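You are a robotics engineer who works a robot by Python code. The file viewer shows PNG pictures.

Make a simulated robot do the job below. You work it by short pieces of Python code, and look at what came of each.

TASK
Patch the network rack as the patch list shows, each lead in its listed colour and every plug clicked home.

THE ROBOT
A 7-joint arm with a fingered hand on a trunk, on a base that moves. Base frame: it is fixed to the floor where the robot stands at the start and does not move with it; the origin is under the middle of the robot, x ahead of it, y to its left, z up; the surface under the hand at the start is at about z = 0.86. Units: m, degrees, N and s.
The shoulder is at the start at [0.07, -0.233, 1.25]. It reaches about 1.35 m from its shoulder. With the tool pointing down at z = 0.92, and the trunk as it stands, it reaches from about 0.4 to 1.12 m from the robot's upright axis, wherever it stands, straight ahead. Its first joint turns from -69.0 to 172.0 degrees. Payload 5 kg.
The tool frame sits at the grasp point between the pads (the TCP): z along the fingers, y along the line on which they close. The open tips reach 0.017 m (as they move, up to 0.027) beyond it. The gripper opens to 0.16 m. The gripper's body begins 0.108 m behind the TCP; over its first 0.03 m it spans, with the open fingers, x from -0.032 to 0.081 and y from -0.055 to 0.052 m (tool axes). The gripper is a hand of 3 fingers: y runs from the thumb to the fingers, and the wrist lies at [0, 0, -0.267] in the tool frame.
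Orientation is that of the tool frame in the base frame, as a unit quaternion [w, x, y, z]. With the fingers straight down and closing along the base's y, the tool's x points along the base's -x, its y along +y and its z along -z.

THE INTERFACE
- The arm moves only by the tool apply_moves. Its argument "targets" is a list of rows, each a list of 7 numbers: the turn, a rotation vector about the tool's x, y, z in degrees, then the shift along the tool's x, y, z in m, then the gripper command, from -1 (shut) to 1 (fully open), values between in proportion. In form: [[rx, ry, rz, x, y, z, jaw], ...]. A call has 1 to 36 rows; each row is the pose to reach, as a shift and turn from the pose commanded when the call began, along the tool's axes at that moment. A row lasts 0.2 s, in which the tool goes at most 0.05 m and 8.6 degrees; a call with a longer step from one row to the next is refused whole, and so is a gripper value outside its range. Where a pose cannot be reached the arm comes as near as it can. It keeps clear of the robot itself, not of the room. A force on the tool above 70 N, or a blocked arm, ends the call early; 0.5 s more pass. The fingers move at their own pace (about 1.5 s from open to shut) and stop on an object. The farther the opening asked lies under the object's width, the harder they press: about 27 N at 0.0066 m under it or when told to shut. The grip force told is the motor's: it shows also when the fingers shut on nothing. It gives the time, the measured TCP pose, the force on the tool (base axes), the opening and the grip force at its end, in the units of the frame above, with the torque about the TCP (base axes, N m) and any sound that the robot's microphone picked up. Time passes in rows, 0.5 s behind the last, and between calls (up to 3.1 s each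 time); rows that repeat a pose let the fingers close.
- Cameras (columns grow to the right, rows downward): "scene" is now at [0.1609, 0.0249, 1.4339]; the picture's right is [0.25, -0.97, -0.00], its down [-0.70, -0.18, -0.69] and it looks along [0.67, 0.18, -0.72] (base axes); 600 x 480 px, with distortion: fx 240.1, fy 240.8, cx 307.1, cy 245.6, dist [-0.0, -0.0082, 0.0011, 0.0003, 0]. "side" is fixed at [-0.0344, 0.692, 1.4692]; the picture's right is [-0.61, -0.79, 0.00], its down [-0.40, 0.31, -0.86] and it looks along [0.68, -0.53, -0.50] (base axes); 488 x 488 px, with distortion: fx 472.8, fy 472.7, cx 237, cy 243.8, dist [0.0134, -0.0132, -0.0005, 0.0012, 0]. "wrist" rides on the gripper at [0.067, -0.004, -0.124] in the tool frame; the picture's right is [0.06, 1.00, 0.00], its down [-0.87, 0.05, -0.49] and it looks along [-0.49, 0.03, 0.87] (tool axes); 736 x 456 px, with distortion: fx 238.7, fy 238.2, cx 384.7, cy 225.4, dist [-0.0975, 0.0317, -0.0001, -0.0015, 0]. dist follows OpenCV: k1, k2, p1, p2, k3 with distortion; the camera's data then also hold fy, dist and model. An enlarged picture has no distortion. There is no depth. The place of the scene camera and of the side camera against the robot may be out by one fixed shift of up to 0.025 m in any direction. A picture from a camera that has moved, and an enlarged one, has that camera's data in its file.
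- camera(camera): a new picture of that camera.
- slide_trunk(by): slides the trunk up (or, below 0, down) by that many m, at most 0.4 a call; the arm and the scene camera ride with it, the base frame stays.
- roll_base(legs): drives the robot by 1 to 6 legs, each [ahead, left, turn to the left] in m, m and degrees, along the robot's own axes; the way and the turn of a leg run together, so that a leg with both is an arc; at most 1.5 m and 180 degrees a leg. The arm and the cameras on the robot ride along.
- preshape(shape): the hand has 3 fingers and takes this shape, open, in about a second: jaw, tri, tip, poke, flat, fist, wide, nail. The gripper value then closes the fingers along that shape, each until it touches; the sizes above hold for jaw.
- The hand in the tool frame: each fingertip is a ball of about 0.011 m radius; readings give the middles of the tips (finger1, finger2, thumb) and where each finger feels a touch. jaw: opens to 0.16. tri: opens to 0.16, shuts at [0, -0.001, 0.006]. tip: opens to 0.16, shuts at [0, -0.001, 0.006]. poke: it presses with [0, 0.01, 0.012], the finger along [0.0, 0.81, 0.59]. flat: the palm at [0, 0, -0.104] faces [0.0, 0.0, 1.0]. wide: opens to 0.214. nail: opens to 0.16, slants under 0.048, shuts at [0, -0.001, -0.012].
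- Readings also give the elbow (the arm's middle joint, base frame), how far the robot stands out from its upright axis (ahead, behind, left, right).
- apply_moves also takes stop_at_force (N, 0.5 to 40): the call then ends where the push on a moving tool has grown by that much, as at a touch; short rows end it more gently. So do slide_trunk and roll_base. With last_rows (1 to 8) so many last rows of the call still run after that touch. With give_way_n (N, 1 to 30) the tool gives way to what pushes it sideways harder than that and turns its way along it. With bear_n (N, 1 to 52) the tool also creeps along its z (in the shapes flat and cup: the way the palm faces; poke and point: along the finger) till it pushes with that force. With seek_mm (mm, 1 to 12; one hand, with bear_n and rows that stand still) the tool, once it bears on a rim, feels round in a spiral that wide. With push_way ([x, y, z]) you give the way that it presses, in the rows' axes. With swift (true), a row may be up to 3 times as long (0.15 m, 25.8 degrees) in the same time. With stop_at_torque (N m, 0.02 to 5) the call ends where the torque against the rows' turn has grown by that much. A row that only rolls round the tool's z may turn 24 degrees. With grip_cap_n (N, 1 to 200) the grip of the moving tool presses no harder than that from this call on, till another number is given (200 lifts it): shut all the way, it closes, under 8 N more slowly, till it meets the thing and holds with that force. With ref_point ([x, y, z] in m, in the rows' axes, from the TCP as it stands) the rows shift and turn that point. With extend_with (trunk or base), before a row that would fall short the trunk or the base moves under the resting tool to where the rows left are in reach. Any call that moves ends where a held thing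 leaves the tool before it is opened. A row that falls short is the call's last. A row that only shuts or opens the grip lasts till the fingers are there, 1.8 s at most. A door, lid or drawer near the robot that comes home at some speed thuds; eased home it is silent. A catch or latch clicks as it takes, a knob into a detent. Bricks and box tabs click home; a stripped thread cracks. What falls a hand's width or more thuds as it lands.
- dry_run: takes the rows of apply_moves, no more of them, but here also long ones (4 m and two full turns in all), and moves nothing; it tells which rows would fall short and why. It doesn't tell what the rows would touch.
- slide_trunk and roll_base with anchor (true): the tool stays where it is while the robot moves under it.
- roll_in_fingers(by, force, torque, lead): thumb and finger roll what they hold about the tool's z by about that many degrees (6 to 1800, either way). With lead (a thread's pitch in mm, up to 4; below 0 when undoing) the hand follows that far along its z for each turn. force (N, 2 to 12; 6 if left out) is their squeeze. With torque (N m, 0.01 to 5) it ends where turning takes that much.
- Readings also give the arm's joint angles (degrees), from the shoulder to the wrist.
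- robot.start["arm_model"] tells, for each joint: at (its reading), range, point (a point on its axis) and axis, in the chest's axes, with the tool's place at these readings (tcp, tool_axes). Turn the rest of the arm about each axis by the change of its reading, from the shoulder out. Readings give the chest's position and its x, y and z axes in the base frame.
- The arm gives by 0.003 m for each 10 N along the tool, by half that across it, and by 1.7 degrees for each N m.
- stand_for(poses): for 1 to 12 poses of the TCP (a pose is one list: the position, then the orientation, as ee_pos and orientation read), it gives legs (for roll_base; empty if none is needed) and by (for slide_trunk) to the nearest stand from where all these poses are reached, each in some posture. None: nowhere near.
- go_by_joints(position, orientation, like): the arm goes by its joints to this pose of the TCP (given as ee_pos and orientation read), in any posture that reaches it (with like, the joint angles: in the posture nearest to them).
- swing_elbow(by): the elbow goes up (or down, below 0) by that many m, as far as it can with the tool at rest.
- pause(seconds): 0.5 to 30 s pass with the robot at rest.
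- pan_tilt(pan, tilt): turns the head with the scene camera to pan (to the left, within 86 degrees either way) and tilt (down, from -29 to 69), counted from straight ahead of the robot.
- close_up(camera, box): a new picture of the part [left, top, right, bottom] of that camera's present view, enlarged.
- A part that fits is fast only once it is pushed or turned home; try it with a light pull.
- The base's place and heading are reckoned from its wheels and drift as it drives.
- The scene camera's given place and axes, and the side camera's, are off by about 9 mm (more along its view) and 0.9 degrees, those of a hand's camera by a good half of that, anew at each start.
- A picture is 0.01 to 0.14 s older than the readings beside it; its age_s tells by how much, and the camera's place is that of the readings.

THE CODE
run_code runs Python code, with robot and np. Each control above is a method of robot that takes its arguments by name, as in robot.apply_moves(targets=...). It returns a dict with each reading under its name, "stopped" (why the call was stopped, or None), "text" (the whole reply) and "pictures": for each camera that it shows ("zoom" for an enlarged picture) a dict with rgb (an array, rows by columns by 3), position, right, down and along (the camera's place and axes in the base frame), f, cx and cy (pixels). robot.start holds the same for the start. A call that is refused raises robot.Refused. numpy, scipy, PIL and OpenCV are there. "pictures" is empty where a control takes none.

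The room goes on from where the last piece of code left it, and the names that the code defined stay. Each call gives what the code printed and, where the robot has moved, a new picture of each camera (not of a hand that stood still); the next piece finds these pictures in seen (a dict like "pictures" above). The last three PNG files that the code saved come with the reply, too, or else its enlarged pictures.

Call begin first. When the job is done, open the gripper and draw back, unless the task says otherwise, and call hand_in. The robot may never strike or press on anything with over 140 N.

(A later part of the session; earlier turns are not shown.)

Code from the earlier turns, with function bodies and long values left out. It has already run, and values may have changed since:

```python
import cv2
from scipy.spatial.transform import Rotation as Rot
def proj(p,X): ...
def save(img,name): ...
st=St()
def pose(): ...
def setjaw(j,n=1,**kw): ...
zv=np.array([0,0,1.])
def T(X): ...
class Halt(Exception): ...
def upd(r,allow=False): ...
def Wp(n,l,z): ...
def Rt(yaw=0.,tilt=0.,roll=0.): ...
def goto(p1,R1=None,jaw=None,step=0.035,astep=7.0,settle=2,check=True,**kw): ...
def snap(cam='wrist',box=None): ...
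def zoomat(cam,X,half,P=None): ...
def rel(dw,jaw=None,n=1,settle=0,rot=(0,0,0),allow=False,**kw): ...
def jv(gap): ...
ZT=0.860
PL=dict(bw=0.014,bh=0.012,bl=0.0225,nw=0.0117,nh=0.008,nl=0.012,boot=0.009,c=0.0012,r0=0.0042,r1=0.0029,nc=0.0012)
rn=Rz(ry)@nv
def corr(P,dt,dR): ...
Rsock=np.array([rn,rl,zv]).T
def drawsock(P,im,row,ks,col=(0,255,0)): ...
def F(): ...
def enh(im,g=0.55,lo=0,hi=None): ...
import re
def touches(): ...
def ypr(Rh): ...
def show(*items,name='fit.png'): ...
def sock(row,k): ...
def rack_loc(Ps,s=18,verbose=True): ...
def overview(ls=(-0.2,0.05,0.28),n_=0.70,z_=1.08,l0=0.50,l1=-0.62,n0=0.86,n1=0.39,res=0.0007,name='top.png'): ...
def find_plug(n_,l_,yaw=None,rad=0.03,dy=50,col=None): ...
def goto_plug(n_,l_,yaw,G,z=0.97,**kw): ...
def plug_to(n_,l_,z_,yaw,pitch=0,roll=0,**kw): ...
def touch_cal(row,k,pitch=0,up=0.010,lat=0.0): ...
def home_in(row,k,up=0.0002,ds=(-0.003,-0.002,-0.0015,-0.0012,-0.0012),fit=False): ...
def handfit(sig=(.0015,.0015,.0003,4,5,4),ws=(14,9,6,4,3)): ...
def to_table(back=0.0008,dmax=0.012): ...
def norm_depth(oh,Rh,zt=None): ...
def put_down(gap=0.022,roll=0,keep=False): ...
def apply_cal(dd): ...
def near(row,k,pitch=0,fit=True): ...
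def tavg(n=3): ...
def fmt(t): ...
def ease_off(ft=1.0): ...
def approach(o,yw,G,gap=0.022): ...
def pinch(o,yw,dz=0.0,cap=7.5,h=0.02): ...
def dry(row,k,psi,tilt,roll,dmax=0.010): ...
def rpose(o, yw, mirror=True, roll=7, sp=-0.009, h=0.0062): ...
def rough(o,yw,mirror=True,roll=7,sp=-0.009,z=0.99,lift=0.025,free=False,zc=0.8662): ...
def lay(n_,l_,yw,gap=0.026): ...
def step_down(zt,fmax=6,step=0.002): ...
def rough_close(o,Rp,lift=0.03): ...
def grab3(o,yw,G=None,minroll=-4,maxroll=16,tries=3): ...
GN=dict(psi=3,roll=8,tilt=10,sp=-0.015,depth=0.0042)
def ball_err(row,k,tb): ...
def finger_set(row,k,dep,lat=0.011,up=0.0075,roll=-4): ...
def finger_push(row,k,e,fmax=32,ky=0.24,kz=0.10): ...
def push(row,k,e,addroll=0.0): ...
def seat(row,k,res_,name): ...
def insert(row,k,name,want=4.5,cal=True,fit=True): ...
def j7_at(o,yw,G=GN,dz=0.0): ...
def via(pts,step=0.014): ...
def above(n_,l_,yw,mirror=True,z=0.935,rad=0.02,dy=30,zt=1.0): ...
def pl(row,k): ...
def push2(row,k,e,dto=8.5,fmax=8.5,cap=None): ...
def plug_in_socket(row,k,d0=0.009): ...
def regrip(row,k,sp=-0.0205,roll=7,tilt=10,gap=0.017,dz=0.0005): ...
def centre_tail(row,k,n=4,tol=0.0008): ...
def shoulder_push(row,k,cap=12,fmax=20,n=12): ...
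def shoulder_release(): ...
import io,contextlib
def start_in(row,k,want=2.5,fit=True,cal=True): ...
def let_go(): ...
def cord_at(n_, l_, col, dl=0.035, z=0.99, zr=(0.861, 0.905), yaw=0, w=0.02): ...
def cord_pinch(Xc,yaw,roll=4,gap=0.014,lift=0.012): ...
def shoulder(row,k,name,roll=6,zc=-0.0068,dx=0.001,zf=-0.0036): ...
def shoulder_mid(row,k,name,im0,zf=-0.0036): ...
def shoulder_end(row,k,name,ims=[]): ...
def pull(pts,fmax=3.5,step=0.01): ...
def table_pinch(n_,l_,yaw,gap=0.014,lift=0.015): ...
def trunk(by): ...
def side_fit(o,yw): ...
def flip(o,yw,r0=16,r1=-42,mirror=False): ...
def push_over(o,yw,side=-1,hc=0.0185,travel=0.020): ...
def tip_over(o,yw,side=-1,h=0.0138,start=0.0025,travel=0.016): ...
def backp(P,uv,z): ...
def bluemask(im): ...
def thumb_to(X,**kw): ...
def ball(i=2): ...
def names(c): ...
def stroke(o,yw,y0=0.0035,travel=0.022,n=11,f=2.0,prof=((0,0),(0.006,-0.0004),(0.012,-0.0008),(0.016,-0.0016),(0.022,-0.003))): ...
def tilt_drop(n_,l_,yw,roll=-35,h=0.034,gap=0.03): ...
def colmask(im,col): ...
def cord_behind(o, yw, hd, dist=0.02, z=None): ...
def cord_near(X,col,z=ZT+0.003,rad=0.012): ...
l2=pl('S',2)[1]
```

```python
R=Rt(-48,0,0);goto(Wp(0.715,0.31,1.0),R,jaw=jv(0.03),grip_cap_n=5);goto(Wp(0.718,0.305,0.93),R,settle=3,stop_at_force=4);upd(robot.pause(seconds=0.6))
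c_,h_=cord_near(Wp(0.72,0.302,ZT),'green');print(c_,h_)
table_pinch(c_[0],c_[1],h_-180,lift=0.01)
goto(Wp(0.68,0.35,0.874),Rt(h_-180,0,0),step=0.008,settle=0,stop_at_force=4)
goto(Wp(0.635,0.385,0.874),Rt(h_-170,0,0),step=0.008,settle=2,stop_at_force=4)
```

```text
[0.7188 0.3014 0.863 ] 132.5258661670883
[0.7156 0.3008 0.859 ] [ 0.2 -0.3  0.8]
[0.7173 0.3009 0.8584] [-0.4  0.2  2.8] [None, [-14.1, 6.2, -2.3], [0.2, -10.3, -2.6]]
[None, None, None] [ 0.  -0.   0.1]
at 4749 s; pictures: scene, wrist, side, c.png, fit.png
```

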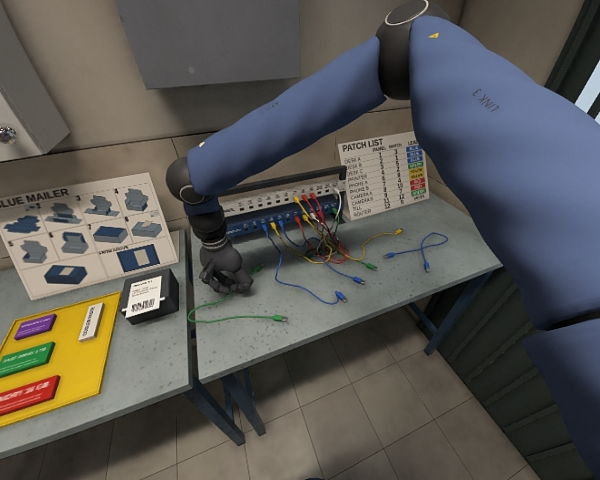

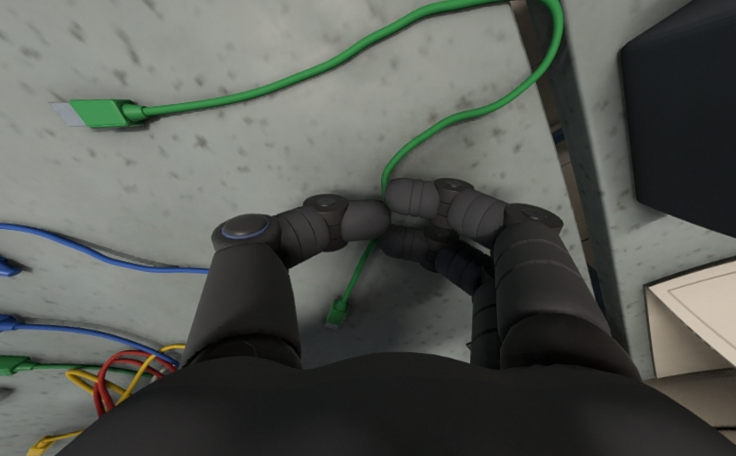

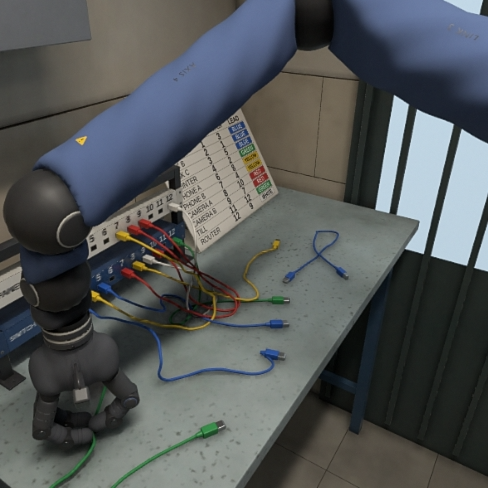

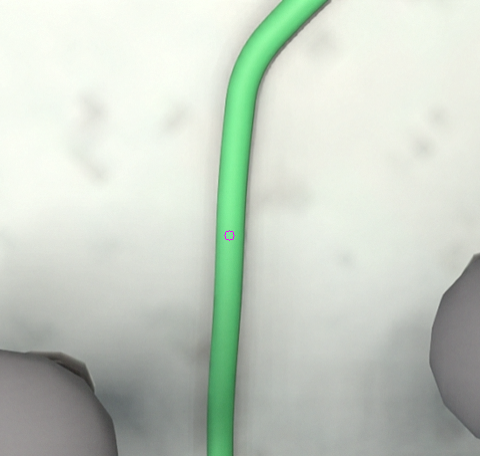

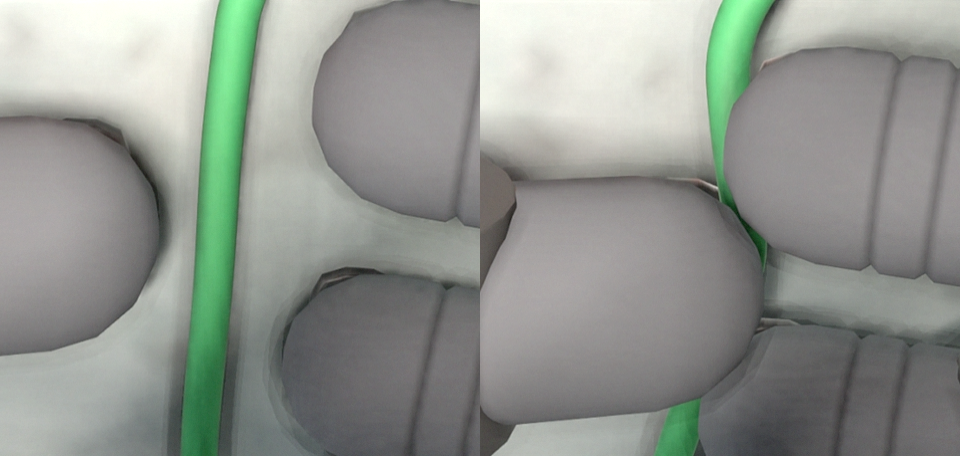

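```python
rel([0,0,-0.008],n=3,settle=1,stop_at_force=3);setjaw(jv(0.02),n=3);upd(robot.pause(seconds=0.6));rel([0,0,0.06],n=6,settle=0)
import dis
o,yw=goto_plug(0.71,0.30,-48,GN,z=0.96,rad=0.03,dy=35)
```

```text
found [0.7056 0.2809 0.866 ] -59 0.61
plug [0.7058 0.2817 0.8654] yaw -56.4 rms 0.73 sc 151 dz -1.5 |
at 4761 s; pictures: scene, wrist, side, fit.png
```

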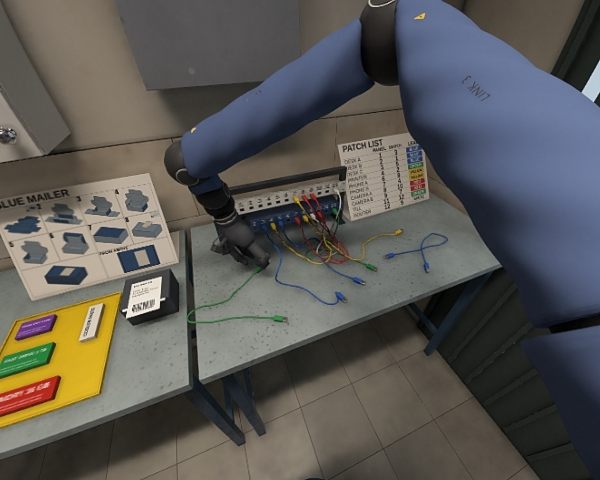

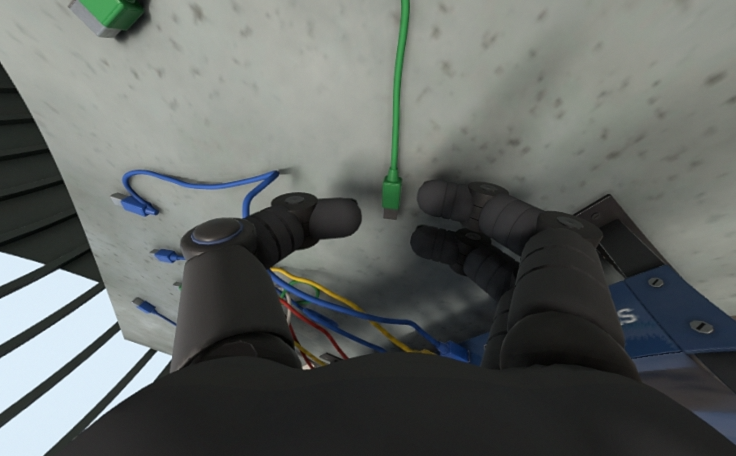

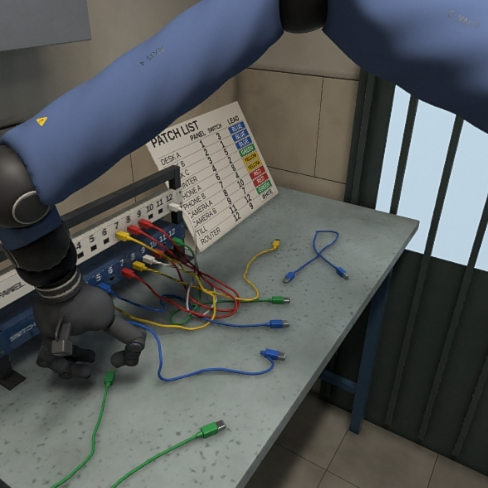

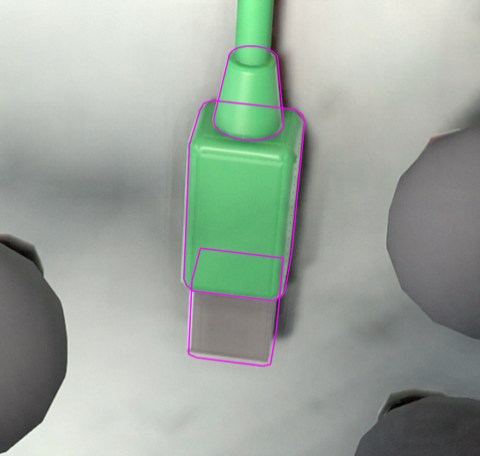

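```python
ok=grab3(o,yw,G=dict(GN,sp=-0.0156),minroll=-2,maxroll=12,tries=1);print(ok)
```

```text
plug [0.7058 0.2804 0.8656] yaw -56.3 rms 0.70 sc 171 dz -0.9 |  err [  1.4   0.  -10.8]
plug [0.7064 0.2797 0.8661] yaw -56.3 rms 0.71 sc 186 dz 0.2 |  err [ 1.2 -0.6 -2.8]
plug [0.7067 0.2798 0.8658] yaw -56.3 rms 0.67 sc 188 dz -0.6 |  err [-0.6  0.8  1.5]
STOPPED: stopped in row 4: the force on the tool changed by as much as was asked; the commanded pose now lies on the row's line, as far along as the tool got
table f 0.8 z 0.8647 [True, False, False]
 closed [[9.0, 1.7, -2.0], [-9.3, 2.8, -1.2], [-1.8, -9.8, -3.9]]
 closed [[8.8, 3.9, -1.7], [-10.0, 6.2, -2.1], [-0.9, -7.9, -5.9]]
in hand d mm [-0.4  0.5  0.1] ypr [-4.6 -1.3 -0.1] rms 0.69 score 93 sd [0.2 0.  0.3 0.2 0.3 0.7]
oh [-22.5  -1.4   3.3] [ 7.4 11.4  8.3]
 lifted 7.4 [[9.2, 4.3, -2.2], [-10.1, 5.7, -1.8], [-3.1, -6.8, -4.8]]
in hand d mm [-0.   0.3  0.3] ypr [ 0.8 -0.7  0. ] rms 0.76 score 90 sd [0.2 0.  0.3 0.2 0.3 0.8]
oh [-22.7  -0.8   4. ] psi,tilt,roll [ 6.6 12.1  8.4] 7.4 [[-33.1, 2.6, -1.8], [-14.0, 5.7, 1.7], [-20.4, -7.6, 5.9]]
== try 0 bad [ 6.6 12.1  8.4]
False
at 4787 s; pictures: scene, wrist, side, fit.png
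```

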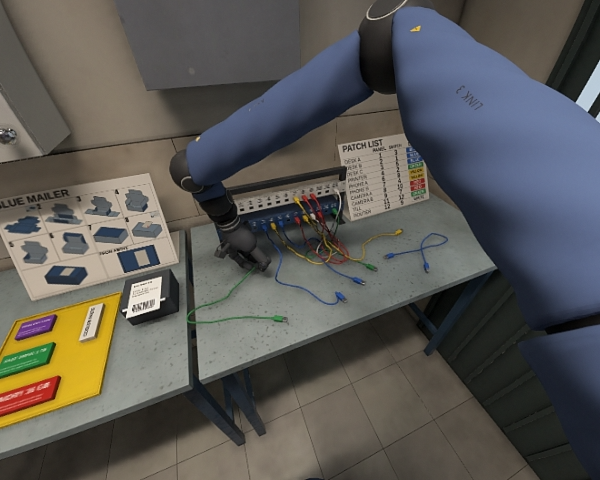

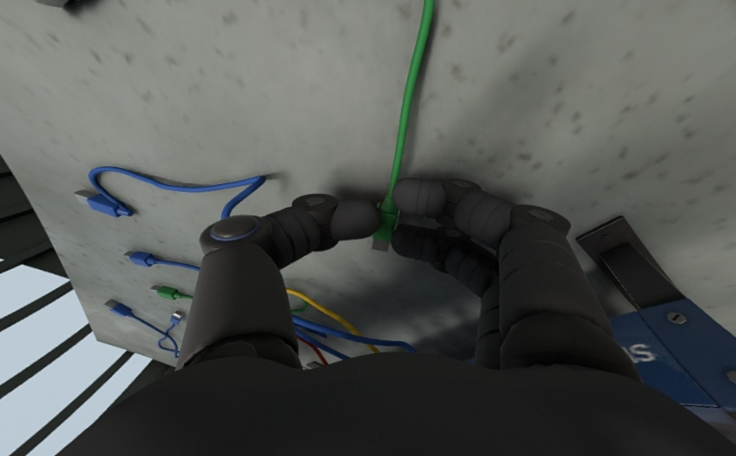

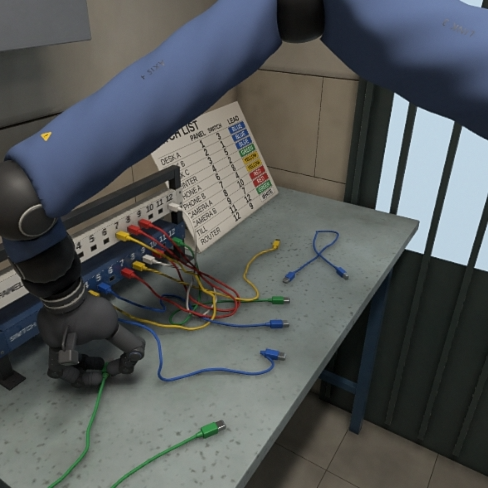

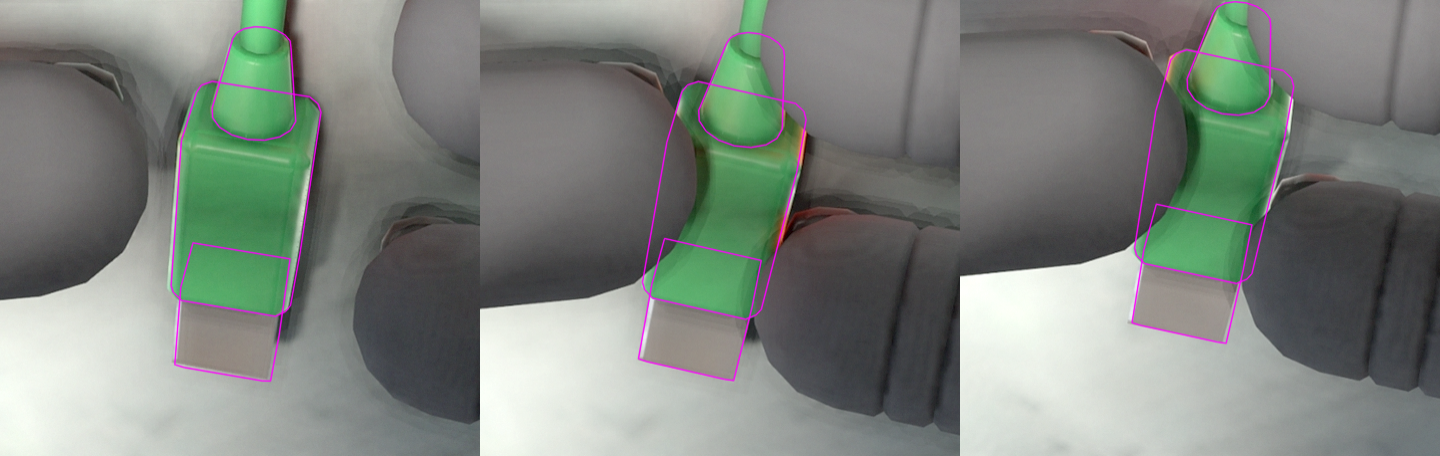

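```python
o,yw=lay(0.722,0.28,-45,gap=0.024)
ok=grab3(o,yw,G=dict(GN,sp=-0.015),minroll=0,maxroll=12,tries=2);print(ok)
```

```text
STOPPED: stopped in row 10: the force on the tool changed by as much as was asked; the commanded pose now lies on the row's line, as far along as the tool got
laid [0.7225 0.2799 0.8666]
plug [0.7236 0.2813 0.8653] yaw -46.9 rms 0.89 sc 184 dz -3.9 |  err [-0.2  1.6 -9.3]
plug [0.7227 0.2806 0.8653] yaw -47.2 rms 0.71 sc 196 dz -2.2 |  err [-2.1  1.   0.7]
plug [0.7225 0.2817 0.8658] yaw -46.8 rms 0.62 sc 189 dz -0.4 |  err [ 1.6 -0.9 -0.8]
plug [0.7234 0.2815 0.8655] yaw -47.3 rms 0.91 sc 200 dz -1.1 | STOPPED: stopped in row 7: the force on the tool changed by as much as was asked; the commanded pose now lies on the row's line, as far along as the tool got
table f 0.9 z 0.8659 [True, False, False]
 closed [[9.2, 2.0, -0.9], [-11.6, 5.1, -4.1], [1.0, -9.0, -7.3]]
in hand d mm [-0.5 -0.6 -0. ] ypr [ 0.  -0.9 -2.7] rms 0.59 score 102 sd [0.2 0.  0.3 0.1 0.3 0.5]
oh [-22.3  -1.    3.1] [ 3.2 11.   5.2]
 lifted 7.5 [[8.7, 1.9, -0.8], [-10.2, 6.0, -3.0], [-0.7, -7.9, -5.8]]
in hand d mm [-0.2  0.1  0.4] ypr [-1.2 -2.5 -1.1] rms 0.75 score 91 sd [0.2 0.  0.3 0.2 0.4 1. ]
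oh [-21.4  -1.3   2.8] psi,tilt,roll [ 4.2 13.5  4.3] 7.5 [[-30.1, 1.0, -4.2], [-13.1, 6.9, 2.2], [-21.3, -6.6, 4.2]]
== try 0 OK [ 4.2 13.5  4.3]
True
at 4815 s; pictures: scene, wrist, side, fit.png
```

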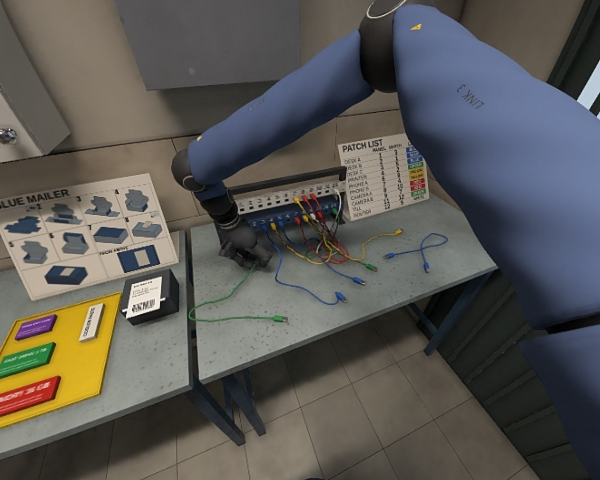

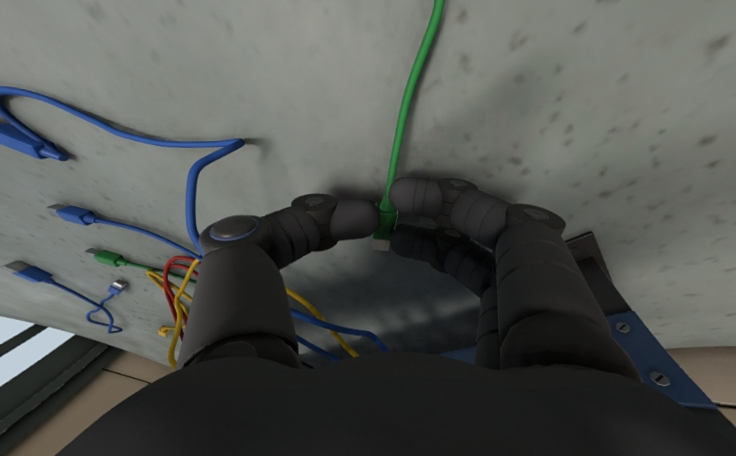

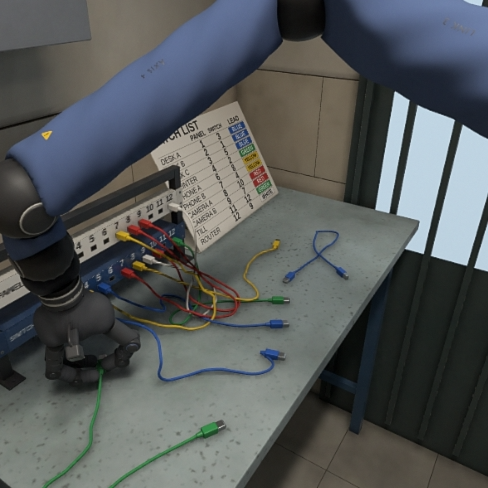

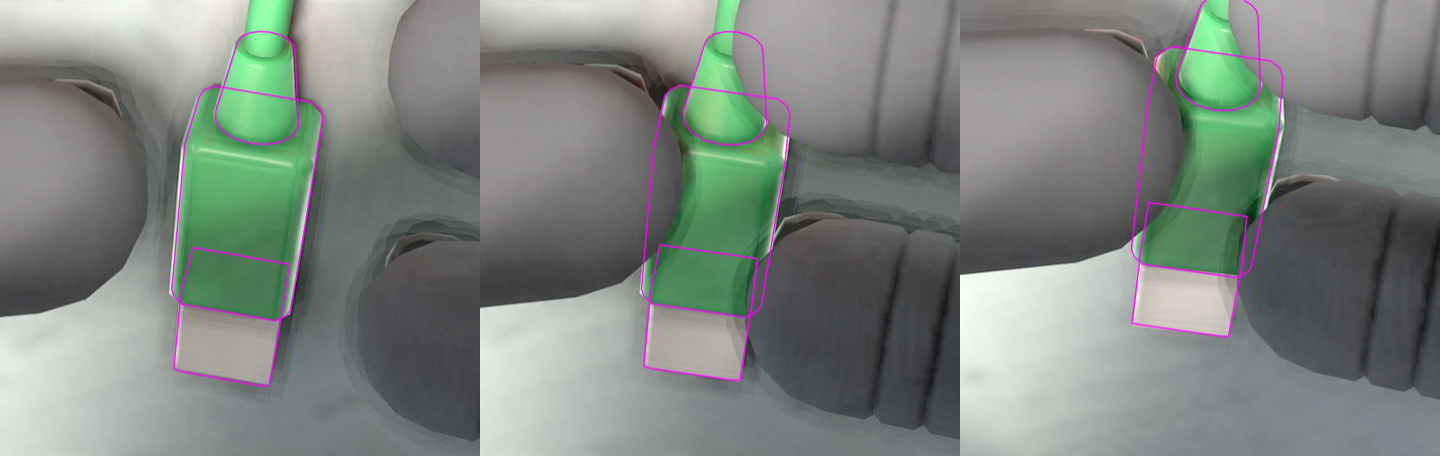

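```python
plug_to(0.745,0.29,0.955,-15,step=0.012,settle=0,stop_at_force=5)
plug_to(0.772,l2,0.955,0,step=0.012,settle=1,stop_at_force=5)
plug_to(0.776,l2,0.944,0,step=0.008,settle=2,stop_at_force=5);upd(robot.pause(seconds=0.6));print(F())
print(start_in('S',2,want=2.5))
_,_,dep_,im_=plug_in_socket('S',2);show(st.im2,im_)
```

```text
[ 0.   0.  -0.5]
in hand d mm [-0.1  0.3  0.3] ypr [-0.6  0.3 -1.7] rms 0.67 score 96 sd [0.2 0.  0.3 0.2 0.4 0.9]
oh [-21.4  -1.3   2.7] psi,tilt,roll [ 4.4 13.3  2.5] 7.4 [[-30.7, 1.3, -4.1], [-13.4, 7.0, 1.5], [-20.0, -7.4, 4.5]]
e [-1.8  0.3  0.4] [ 1.8  0.6 -3.3] [[9.6, 2.2, -1.3], [-9.2, 5.9, -2.5], [-2.0, -8.2, -4.8]]
-0.8:[-0.1, -0.2, -0.2] 0.4:[0.1, 0.5, 0.1] 1.3:[-0.9, 0.8, -0.0] 2.3:[-1.1, 1.1, -0.3] 3.1:[-2.9, 1.0, 0.2] 3.7:[-5.4, -0.9, 0.4] 4.8:[-5.3, -2.0, 1.2] 5.7:[-6.2, -2.1, 0.8] 7.8:[-1.3, -0.5, 0.3] 8.5:[-3.3, 0.2, 0.6] [[10.3, -4.0, -5.2], [-8.9, 7.1, -1.1], [-6.8, -7.2, -2.2]] 7.7
rack n=3 dt [-0.5 -2.2  0.4] rms 0.03 | tip-socket (in,left,up) mm [ 7.97 -0.23  1.43] ypr [ 1.7  0.3 -6.6]
part
rack n=3 dt [-0.5 -2.2  0.4] rms 0.03 | depth 13.6 [-0.1  0. ] [-1.2  4.   0.1] rms 0.55 sc 65
at 4856 s; pictures: scene, wrist, side, fit.png
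```

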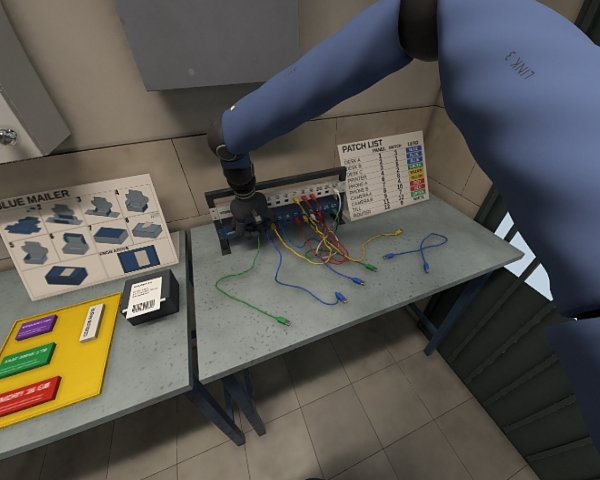

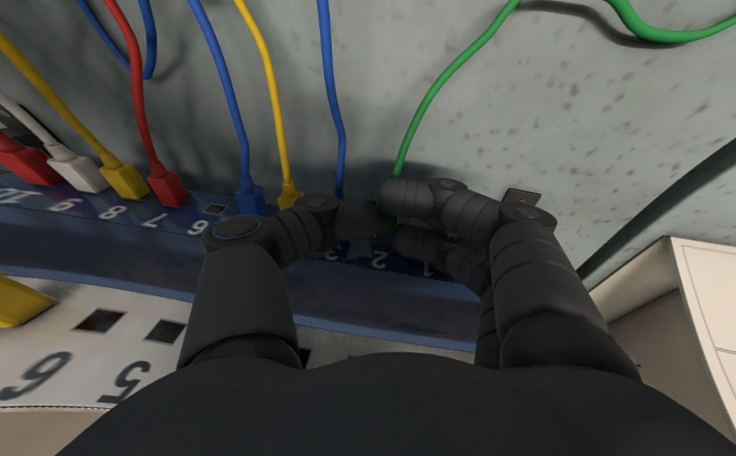

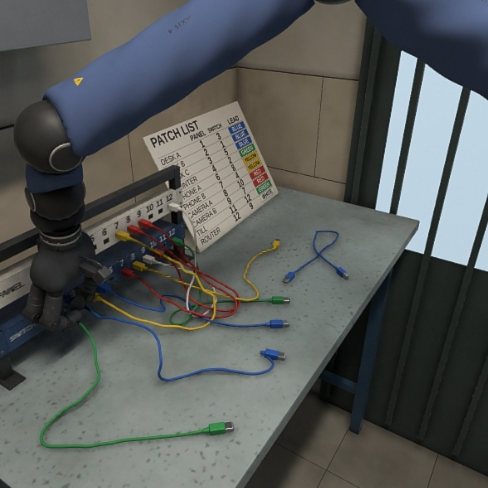

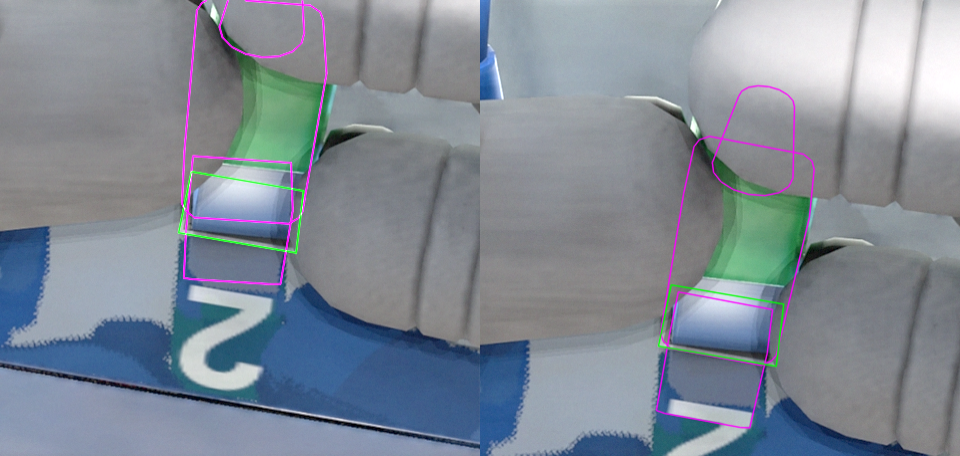

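```python
rel(Rsock@[-0.016,0,-0.001],n=10,settle=2,allow=True);print(F(),fmt(touches()))
im0=enh(zoomat('wrist',pose()[0],62)['rgb'],0.7)
p,R=pose();c_=T(p)
goto(Wp(0.735,0.29,0.925),R,step=0.01,settle=0,stop_at_force=5)
goto(Wp(0.705,0.30,0.885),Rt(-25,10,6),step=0.008,settle=2,stop_at_force=4);upd(robot.pause(seconds=0.5));print(fmt(touches()))
show(im0,enh(zoomat('wrist',pose()[0],62)['rgb'],0.7))
```

```text
[-0.3  0.1 -0.3] [[9.8, -4.8, -5.5], [-9.0, 7.0, -0.8], [-6.9, -7.2, -2.2]]
[None, [-8.9, 5.6, -0.8], [-7.2, -7.8, -1.1]]
at 4865 s; pictures: scene, wrist, side, fit.png
```

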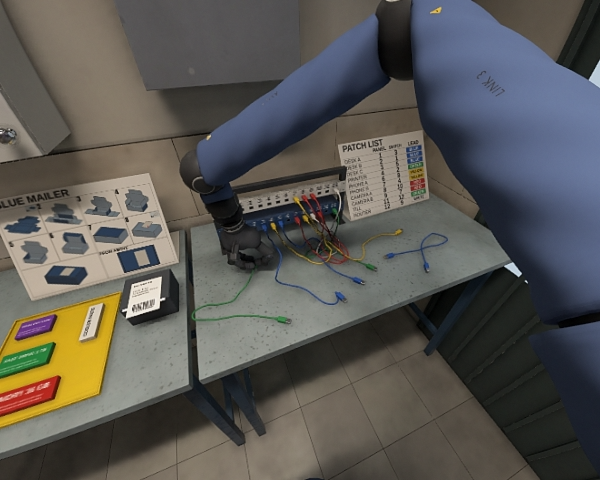

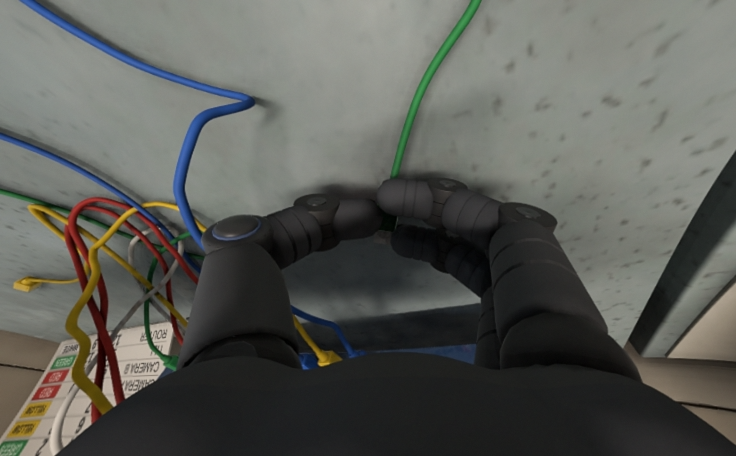

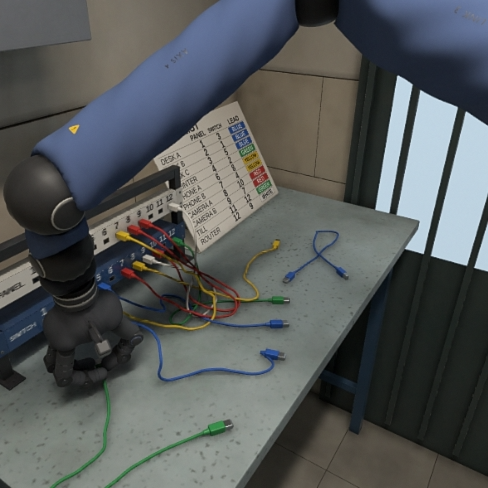

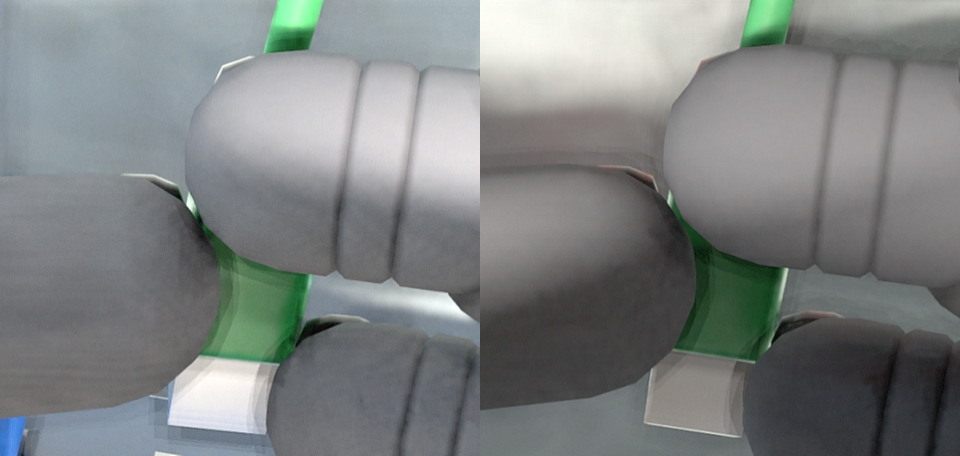

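```python
goto(Wp(0.718,0.292,0.874),Rt(-28,4,4),step=0.006,settle=2,stop_at_force=3)
rel([0,0,-0.010],n=10,stop_at_force=2.2);setjaw(jv(0.016),n=2);upd(robot.pause(seconds=0.6));setjaw(jv(0.026),n=1);rel([0,0,0.03],n=5,settle=1);upd(robot.pause(seconds=0.6))
o,yw=find_plug(0.722,0.29,-30,rad=0.02,dy=30);o,a_=side_fit(o,yw);yw=a_[0];print(T(o),a_)
```

```text
STOPPED: stopped in row 6: the force on the tool changed by as much as was asked; the commanded pose now lies on the row's line, as far along as the tool got
found [0.7315 0.2861 0.866 ] -36 0.60
174 [0.7321 0.2848 0.8634] [-38.2  -1.2   0.1] 0.73
165 [0.7319 0.2848 0.8641] [-38.3   0.4   0.4] 0.51
146 [0.7318 0.2852 0.8654] [-38.4   8.2  83.6] 0.64
[0.7309 0.2855 0.8662] [-38.1683  -1.1526   0.114 ]
at 4873 s; pictures: scene, wrist, side, fit.png
```

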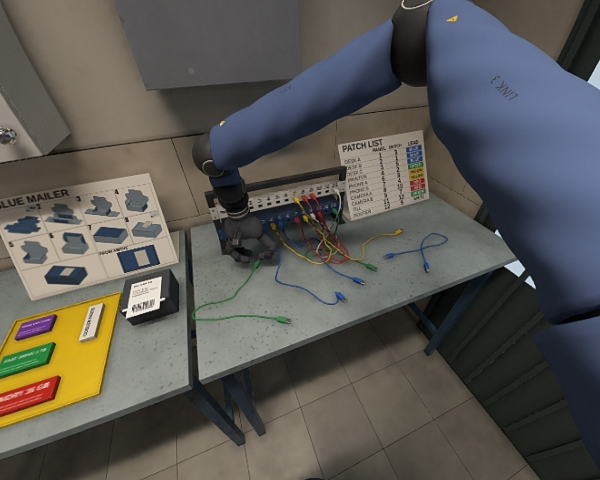

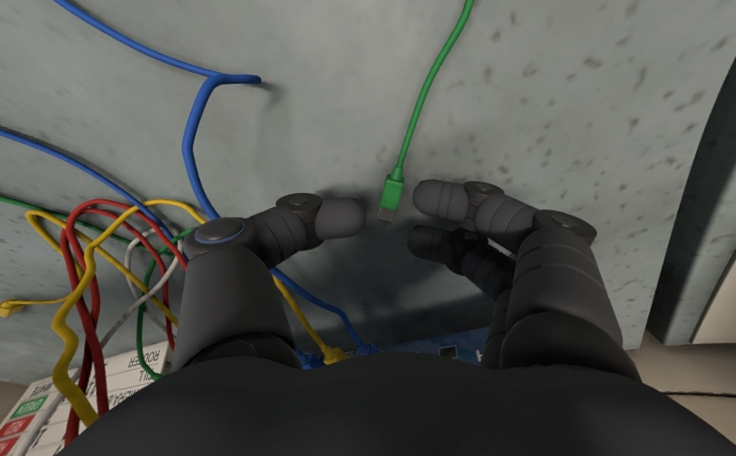

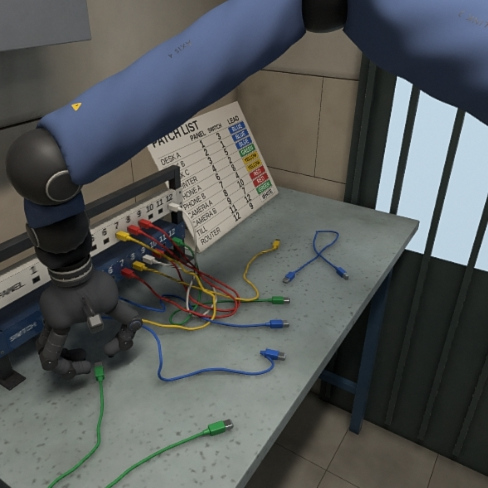

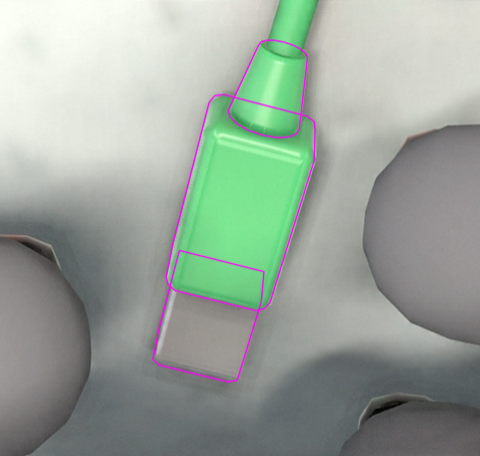

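```python
def ticks(row,k):
    W=snap();Z=zoomat('wrist',sock(row,k)-rn*0.008,50,W);Zw=zoomat('wrist',sock(row,k)+zv*0.008,150,W)
    with contextlib.redirect_stdout(io.StringIO()): dt,dR=rack_loc([Zw])
    Zc=corr(Z,dt,dR);im=drawsock(Zc,enh(Z['rgb'],0.7),row,[k])
    for d in(2,4,6,8,10):
        a,b=[tuple(int(round(x)) for x in proj(Zc,sock(row,k)+Rsock@[d*0.001-0.0135,y,0.0055])[0]) for y in(0.004,0.011)]
        cv2.line(im,a,b,(255,255,0),1);cv2.putText(im,str(d),(b[0]+3,b[1]+4),0,0.45,(255,255,0),1)
    return im
def push3(row,k,e,dto=8.0,fmax=7.8):
    log=[];d0=e[0]*1000;cum=0;f=np.zeros(3);why='far';t0=touches()
    for i in range(14):
        rel(Rsock@[0.0011,np.clip(f[1]*0.00012,-.0003,.0003),np.clip(f[2]*0.00012,-.0003,.0003)],n=2,settle=2,**(dict(grip_cap_n=8) if i==0 else {}));cum+=1.1;f=F();d=d0+cum+0.2*f[0];t=touches();log.append('%.1f:%s'%(d,f.tolist()))
        if any(x is None for x in t) or t[0][1]<-0.0005 or t[2][0]<-0.0055: why='slip';break
        if f[0]<-fmax: why='force';break
        if d>dto: break
    print(' '.join(log),fmt(touches()),why);return why
def start2(row,k,cal=True,aim=-0.7):
    im0=handfit();a=ypr(st.Rh);show(im0)
    if touches()[0] is None or a[1]<5 or a[2]<-3: raise Halt('pinch has changed')
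    with contextlib.redirect_stdout(io.StringIO()):
        if cal: apply_cal(touch_cal(row,k,0,up=0.0,lat=0.0154) if row=='P' else touch_cal(row,k,0,up=0.010))
        e=near(row,k,fit=True)
    print('e',(e*1000).round(1),st.a.round(1),ypr(st.Rh),fmt(touches()))
    if abs(st.a[0])>1.2 or abs(st.a[2]-aim)>1.2:
        p,R=pose();tip=p+R@(st.oh+st.Rh[:,0]*PL['nl']);dR=Rot.from_rotvec(np.radians(Rsock@[aim-st.a[2],0,-st.a[0]])).as_matrix()
        goto(tip-rn*0.001+dR@(p-tip),dR@R,settle=3);upd(robot.pause(seconds=0.5))
        with contextlib.redirect_stdout(io.StringIO()): e=home_in(row,k,ds=(-0.002,-0.0015,-0.0015),fit=False)
        print('e',(e*1000).round(1),st.a.round(1))
    im1=st.im2;show(im0,im1)
    if abs(e[1])>0.0011 or abs(e[2])>0.0012 or abs(st.a).max()>3.5: raise Halt('not centred')
    why=push3(row,k,e);show(im0,im1,ticks(row,k));return why
ok=grab3(o,yw,G=dict(GN,roll=10),minroll=3,maxroll=14,tries=2);print(ok)
```

```text
plug [0.7325 0.2848 0.8655] yaw -37.8 rms 0.69 sc 179 dz -1.2 |  err [  0.8   0.4 -10.2]
plug [0.7319 0.2855 0.8658] yaw -37.8 rms 0.68 sc 185 dz -0.5 |  err [ 1.1 -0.7 -2.5]
plug [0.7325 0.286  0.8655] yaw -37.8 rms 0.68 sc 191 dz -1.1 |  err [-0.8  0.6  1.1]
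STOPPED: stopped in row 4: the force on the tool changed by as much as was asked; the commanded pose now lies on the row's line, as far along as the tool got
table f 0.3 z 0.8668 [False, False, False]
 closed [[9.1, 3.8, -1.3], [-8.7, 6.0, -0.9], [-3.4, -8.6, -3.1]]
 closed [[8.9, 4.5, -2.0], [-8.9, 5.9, -1.9], [-3.5, -7.8, -4.0]]
 closed [[9.0, 5.0, -1.8], [-8.9, 7.5, -2.2], [-1.8, -6.7, -4.7]]
in hand d mm [-0.6  0.2  0. ] ypr [-4.4 -1.3 -1.3] rms 0.59 score 106 sd [0.2 0.  0.3 0.1 0.3 0.7]
oh [-21.   -0.1   2.9] [ 7.4 11.4  9. ]
 lifted 7.9 [[9.4, 5.1, -2.2], [-9.1, 7.0, -1.0], [-3.0, -7.0, -4.3]]
in hand d mm [0.1 0.1 0.3] ypr [ 0.6 -0.3  0.6] rms 0.63 score 101 sd [0.2 0.  0.3 0.1 0.3 0.7]
oh [-21.1   0.2   3.5] psi,tilt,roll [ 6.9 11.6  9.6] 7.9 [[-31.8, 2.3, -1.6], [-13.2, 6.3, 0.8], [-18.5, -8.3, 5.2]]
== try 0 bad [ 6.9 11.6  9.6]
STOPPED: stopped in row 8: the force on the tool changed by as much as was asked; the commanded pose now lies on the row's line, as far along as the tool got
down [0.7319 0.2842 0.8663]
plug [0.733  0.2848 0.8653] yaw -41.9 rms 0.86 sc 187 dz -1.8 |  err [  1.6   0.8 -10.4]
plug [0.7331 0.2828 0.8657] yaw -41.9 rms 0.65 sc 190 dz -0.7 |  err [-1.5  0.8 -0.2]
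plug [0.733  0.2843 0.8658] yaw -42.0 rms 0.68 sc 189 dz -0.5 |  err [ 0.7 -0.6 -0.6]
STOPPED: stopped in row 5: the force on the tool changed by as much as was asked; the commanded pose now lies on the row's line, as far along as the tool got
table f 0.1 z 0.8661 [False, False, False]
 closed [[8.6, 2.0, -2.0], [-9.1, 5.0, -1.1], [-4.5, -9.5, -3.1]]
 closed [[9.2, 2.7, -1.9], [-8.7, 5.9, -1.1], [-1.9, -8.3, -4.1]]
 closed [None, [-9.9, 5.4, -2.4], [-2.4, -9.3, -4.8]]
in hand d mm [-0.8  1.6 -0.2] ypr [ 0.3 -0.5  1.1] rms 0.68 score 99 sd [0.2 0.1 0.3 0.2 0.3 0.7]
oh [-24.8  -0.3   4.5] [ 3.1 10.7 11. ]
 lifted 4.5 [None, [-9.1, 5.8, -1.3], [-3.8, -8.1, -3.1]]
in hand d mm [0.8 0.1 0.2] ypr [ 0.8 -4.8 -4. ] rms 0.73 score 81 sd [0.2 0.  0.3 0.2 0.3 0.9]
oh [-22.6   0.1   4.7] psi,tilt,roll [ 1.2 15.7  7.1] 4.5 [None, [-14.3, 6.1, 1.4], [-20.1, -7.9, 3.7]]
== try 1 bad [ 1.2 15.7  7.1]
False
at 4946 s; pictures: scene, wrist, side, fit.png
```

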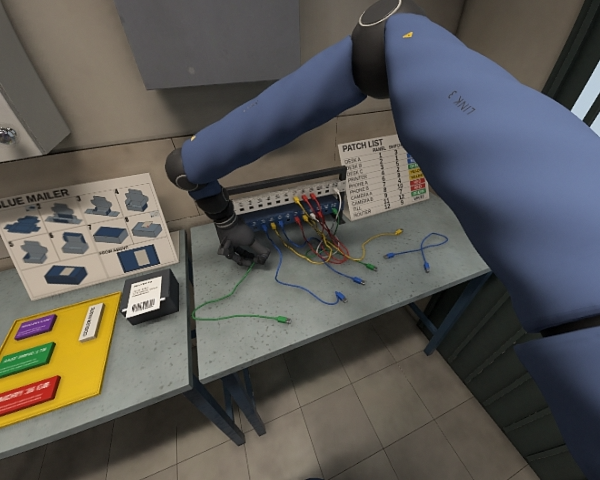

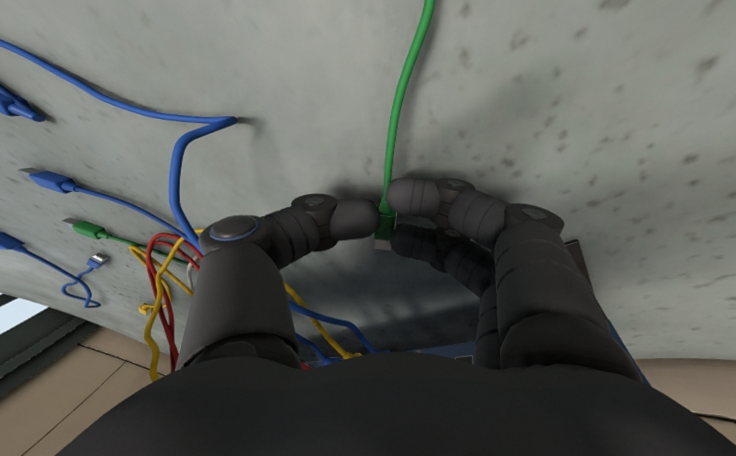

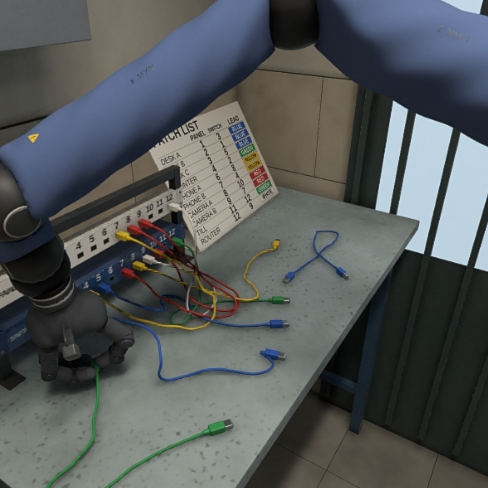

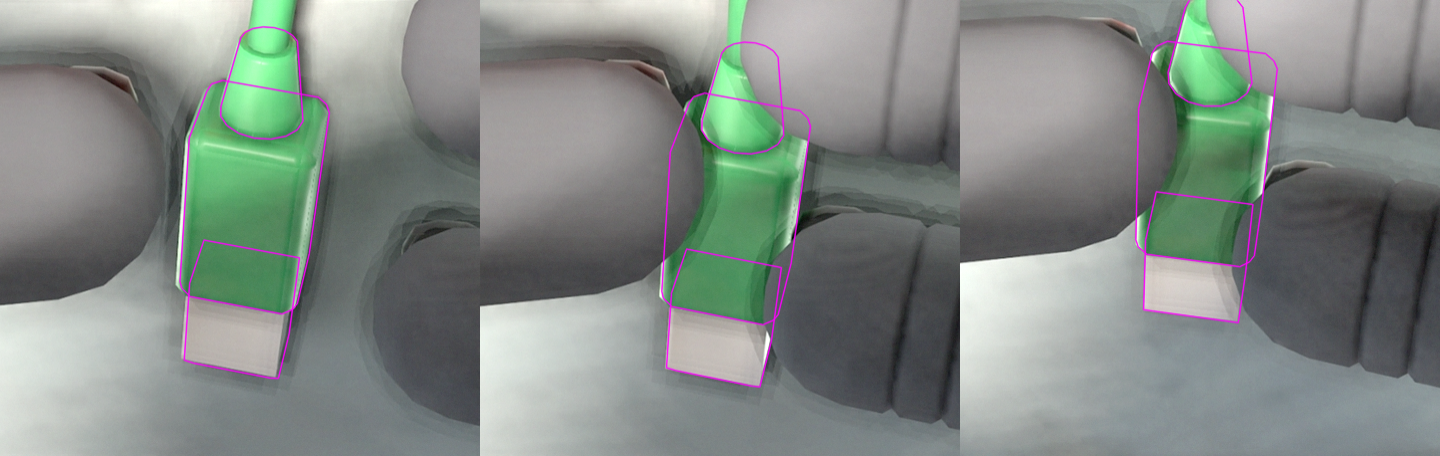

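```python
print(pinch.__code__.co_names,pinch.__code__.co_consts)
def grab4(o,yw,G=None,minroll=3.0,tries=4):
    G=dict(G or dict(GN,roll=8.5))
    for i in range(tries):
        buf=io.StringIO()
        with contextlib.redirect_stdout(buf):
            o,yw=approach(o,yw,G);t,a=pinch(o,yw)
        tx=buf.getvalue();tf=re.findall(r'table f.*',tx)
        ok=all(x is not None for x in t) and minroll<=a[2]<=12 and 6<a[1]<17.5 and st.r['gripper_force']>6 and a[0]<4.6
        print('== try',i,'OK' if ok else 'bad',a,(st.oh*1000).round(1),tf,fmt(t),G)
        if ok or i==tries-1: return ok
        if a[1]>17: G['sp']+=0.0006
        elif t[0] is None or a[0]>=4.6: G['sp']=min(G['sp']+0.0004,-0.0142)
        elif a[2]<minroll: G['roll']=min(G['roll']+0.7,10)
        with contextlib.redirect_stdout(io.StringIO()): o,yw=put_down(keep=a[1]>16)
o,yw=put_down()
ok=grab4(o,yw);print(ok)
```

```text
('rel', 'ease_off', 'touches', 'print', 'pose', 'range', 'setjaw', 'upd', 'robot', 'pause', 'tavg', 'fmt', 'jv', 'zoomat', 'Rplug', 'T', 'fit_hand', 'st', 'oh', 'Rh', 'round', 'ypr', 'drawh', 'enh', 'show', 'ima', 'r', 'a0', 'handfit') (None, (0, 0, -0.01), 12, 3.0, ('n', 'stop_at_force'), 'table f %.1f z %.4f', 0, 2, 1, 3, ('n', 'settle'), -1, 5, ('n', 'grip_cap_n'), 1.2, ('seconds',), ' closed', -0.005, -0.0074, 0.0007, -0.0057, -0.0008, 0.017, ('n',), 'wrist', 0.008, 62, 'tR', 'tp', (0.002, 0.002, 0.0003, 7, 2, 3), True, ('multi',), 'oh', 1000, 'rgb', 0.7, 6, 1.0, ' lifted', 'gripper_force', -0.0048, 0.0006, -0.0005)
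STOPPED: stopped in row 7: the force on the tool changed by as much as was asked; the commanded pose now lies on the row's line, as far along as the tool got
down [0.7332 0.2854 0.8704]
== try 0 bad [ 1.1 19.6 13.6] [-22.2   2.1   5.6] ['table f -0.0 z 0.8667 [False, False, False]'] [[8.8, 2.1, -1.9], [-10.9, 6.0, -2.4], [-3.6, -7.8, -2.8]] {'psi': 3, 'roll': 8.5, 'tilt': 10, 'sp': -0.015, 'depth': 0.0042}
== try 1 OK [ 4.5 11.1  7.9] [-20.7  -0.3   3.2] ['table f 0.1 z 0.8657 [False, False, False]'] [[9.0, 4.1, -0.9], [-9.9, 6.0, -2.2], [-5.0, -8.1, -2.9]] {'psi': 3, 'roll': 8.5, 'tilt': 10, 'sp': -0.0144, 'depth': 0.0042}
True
at 5021 s; pictures: scene, wrist, side, fit.png
```

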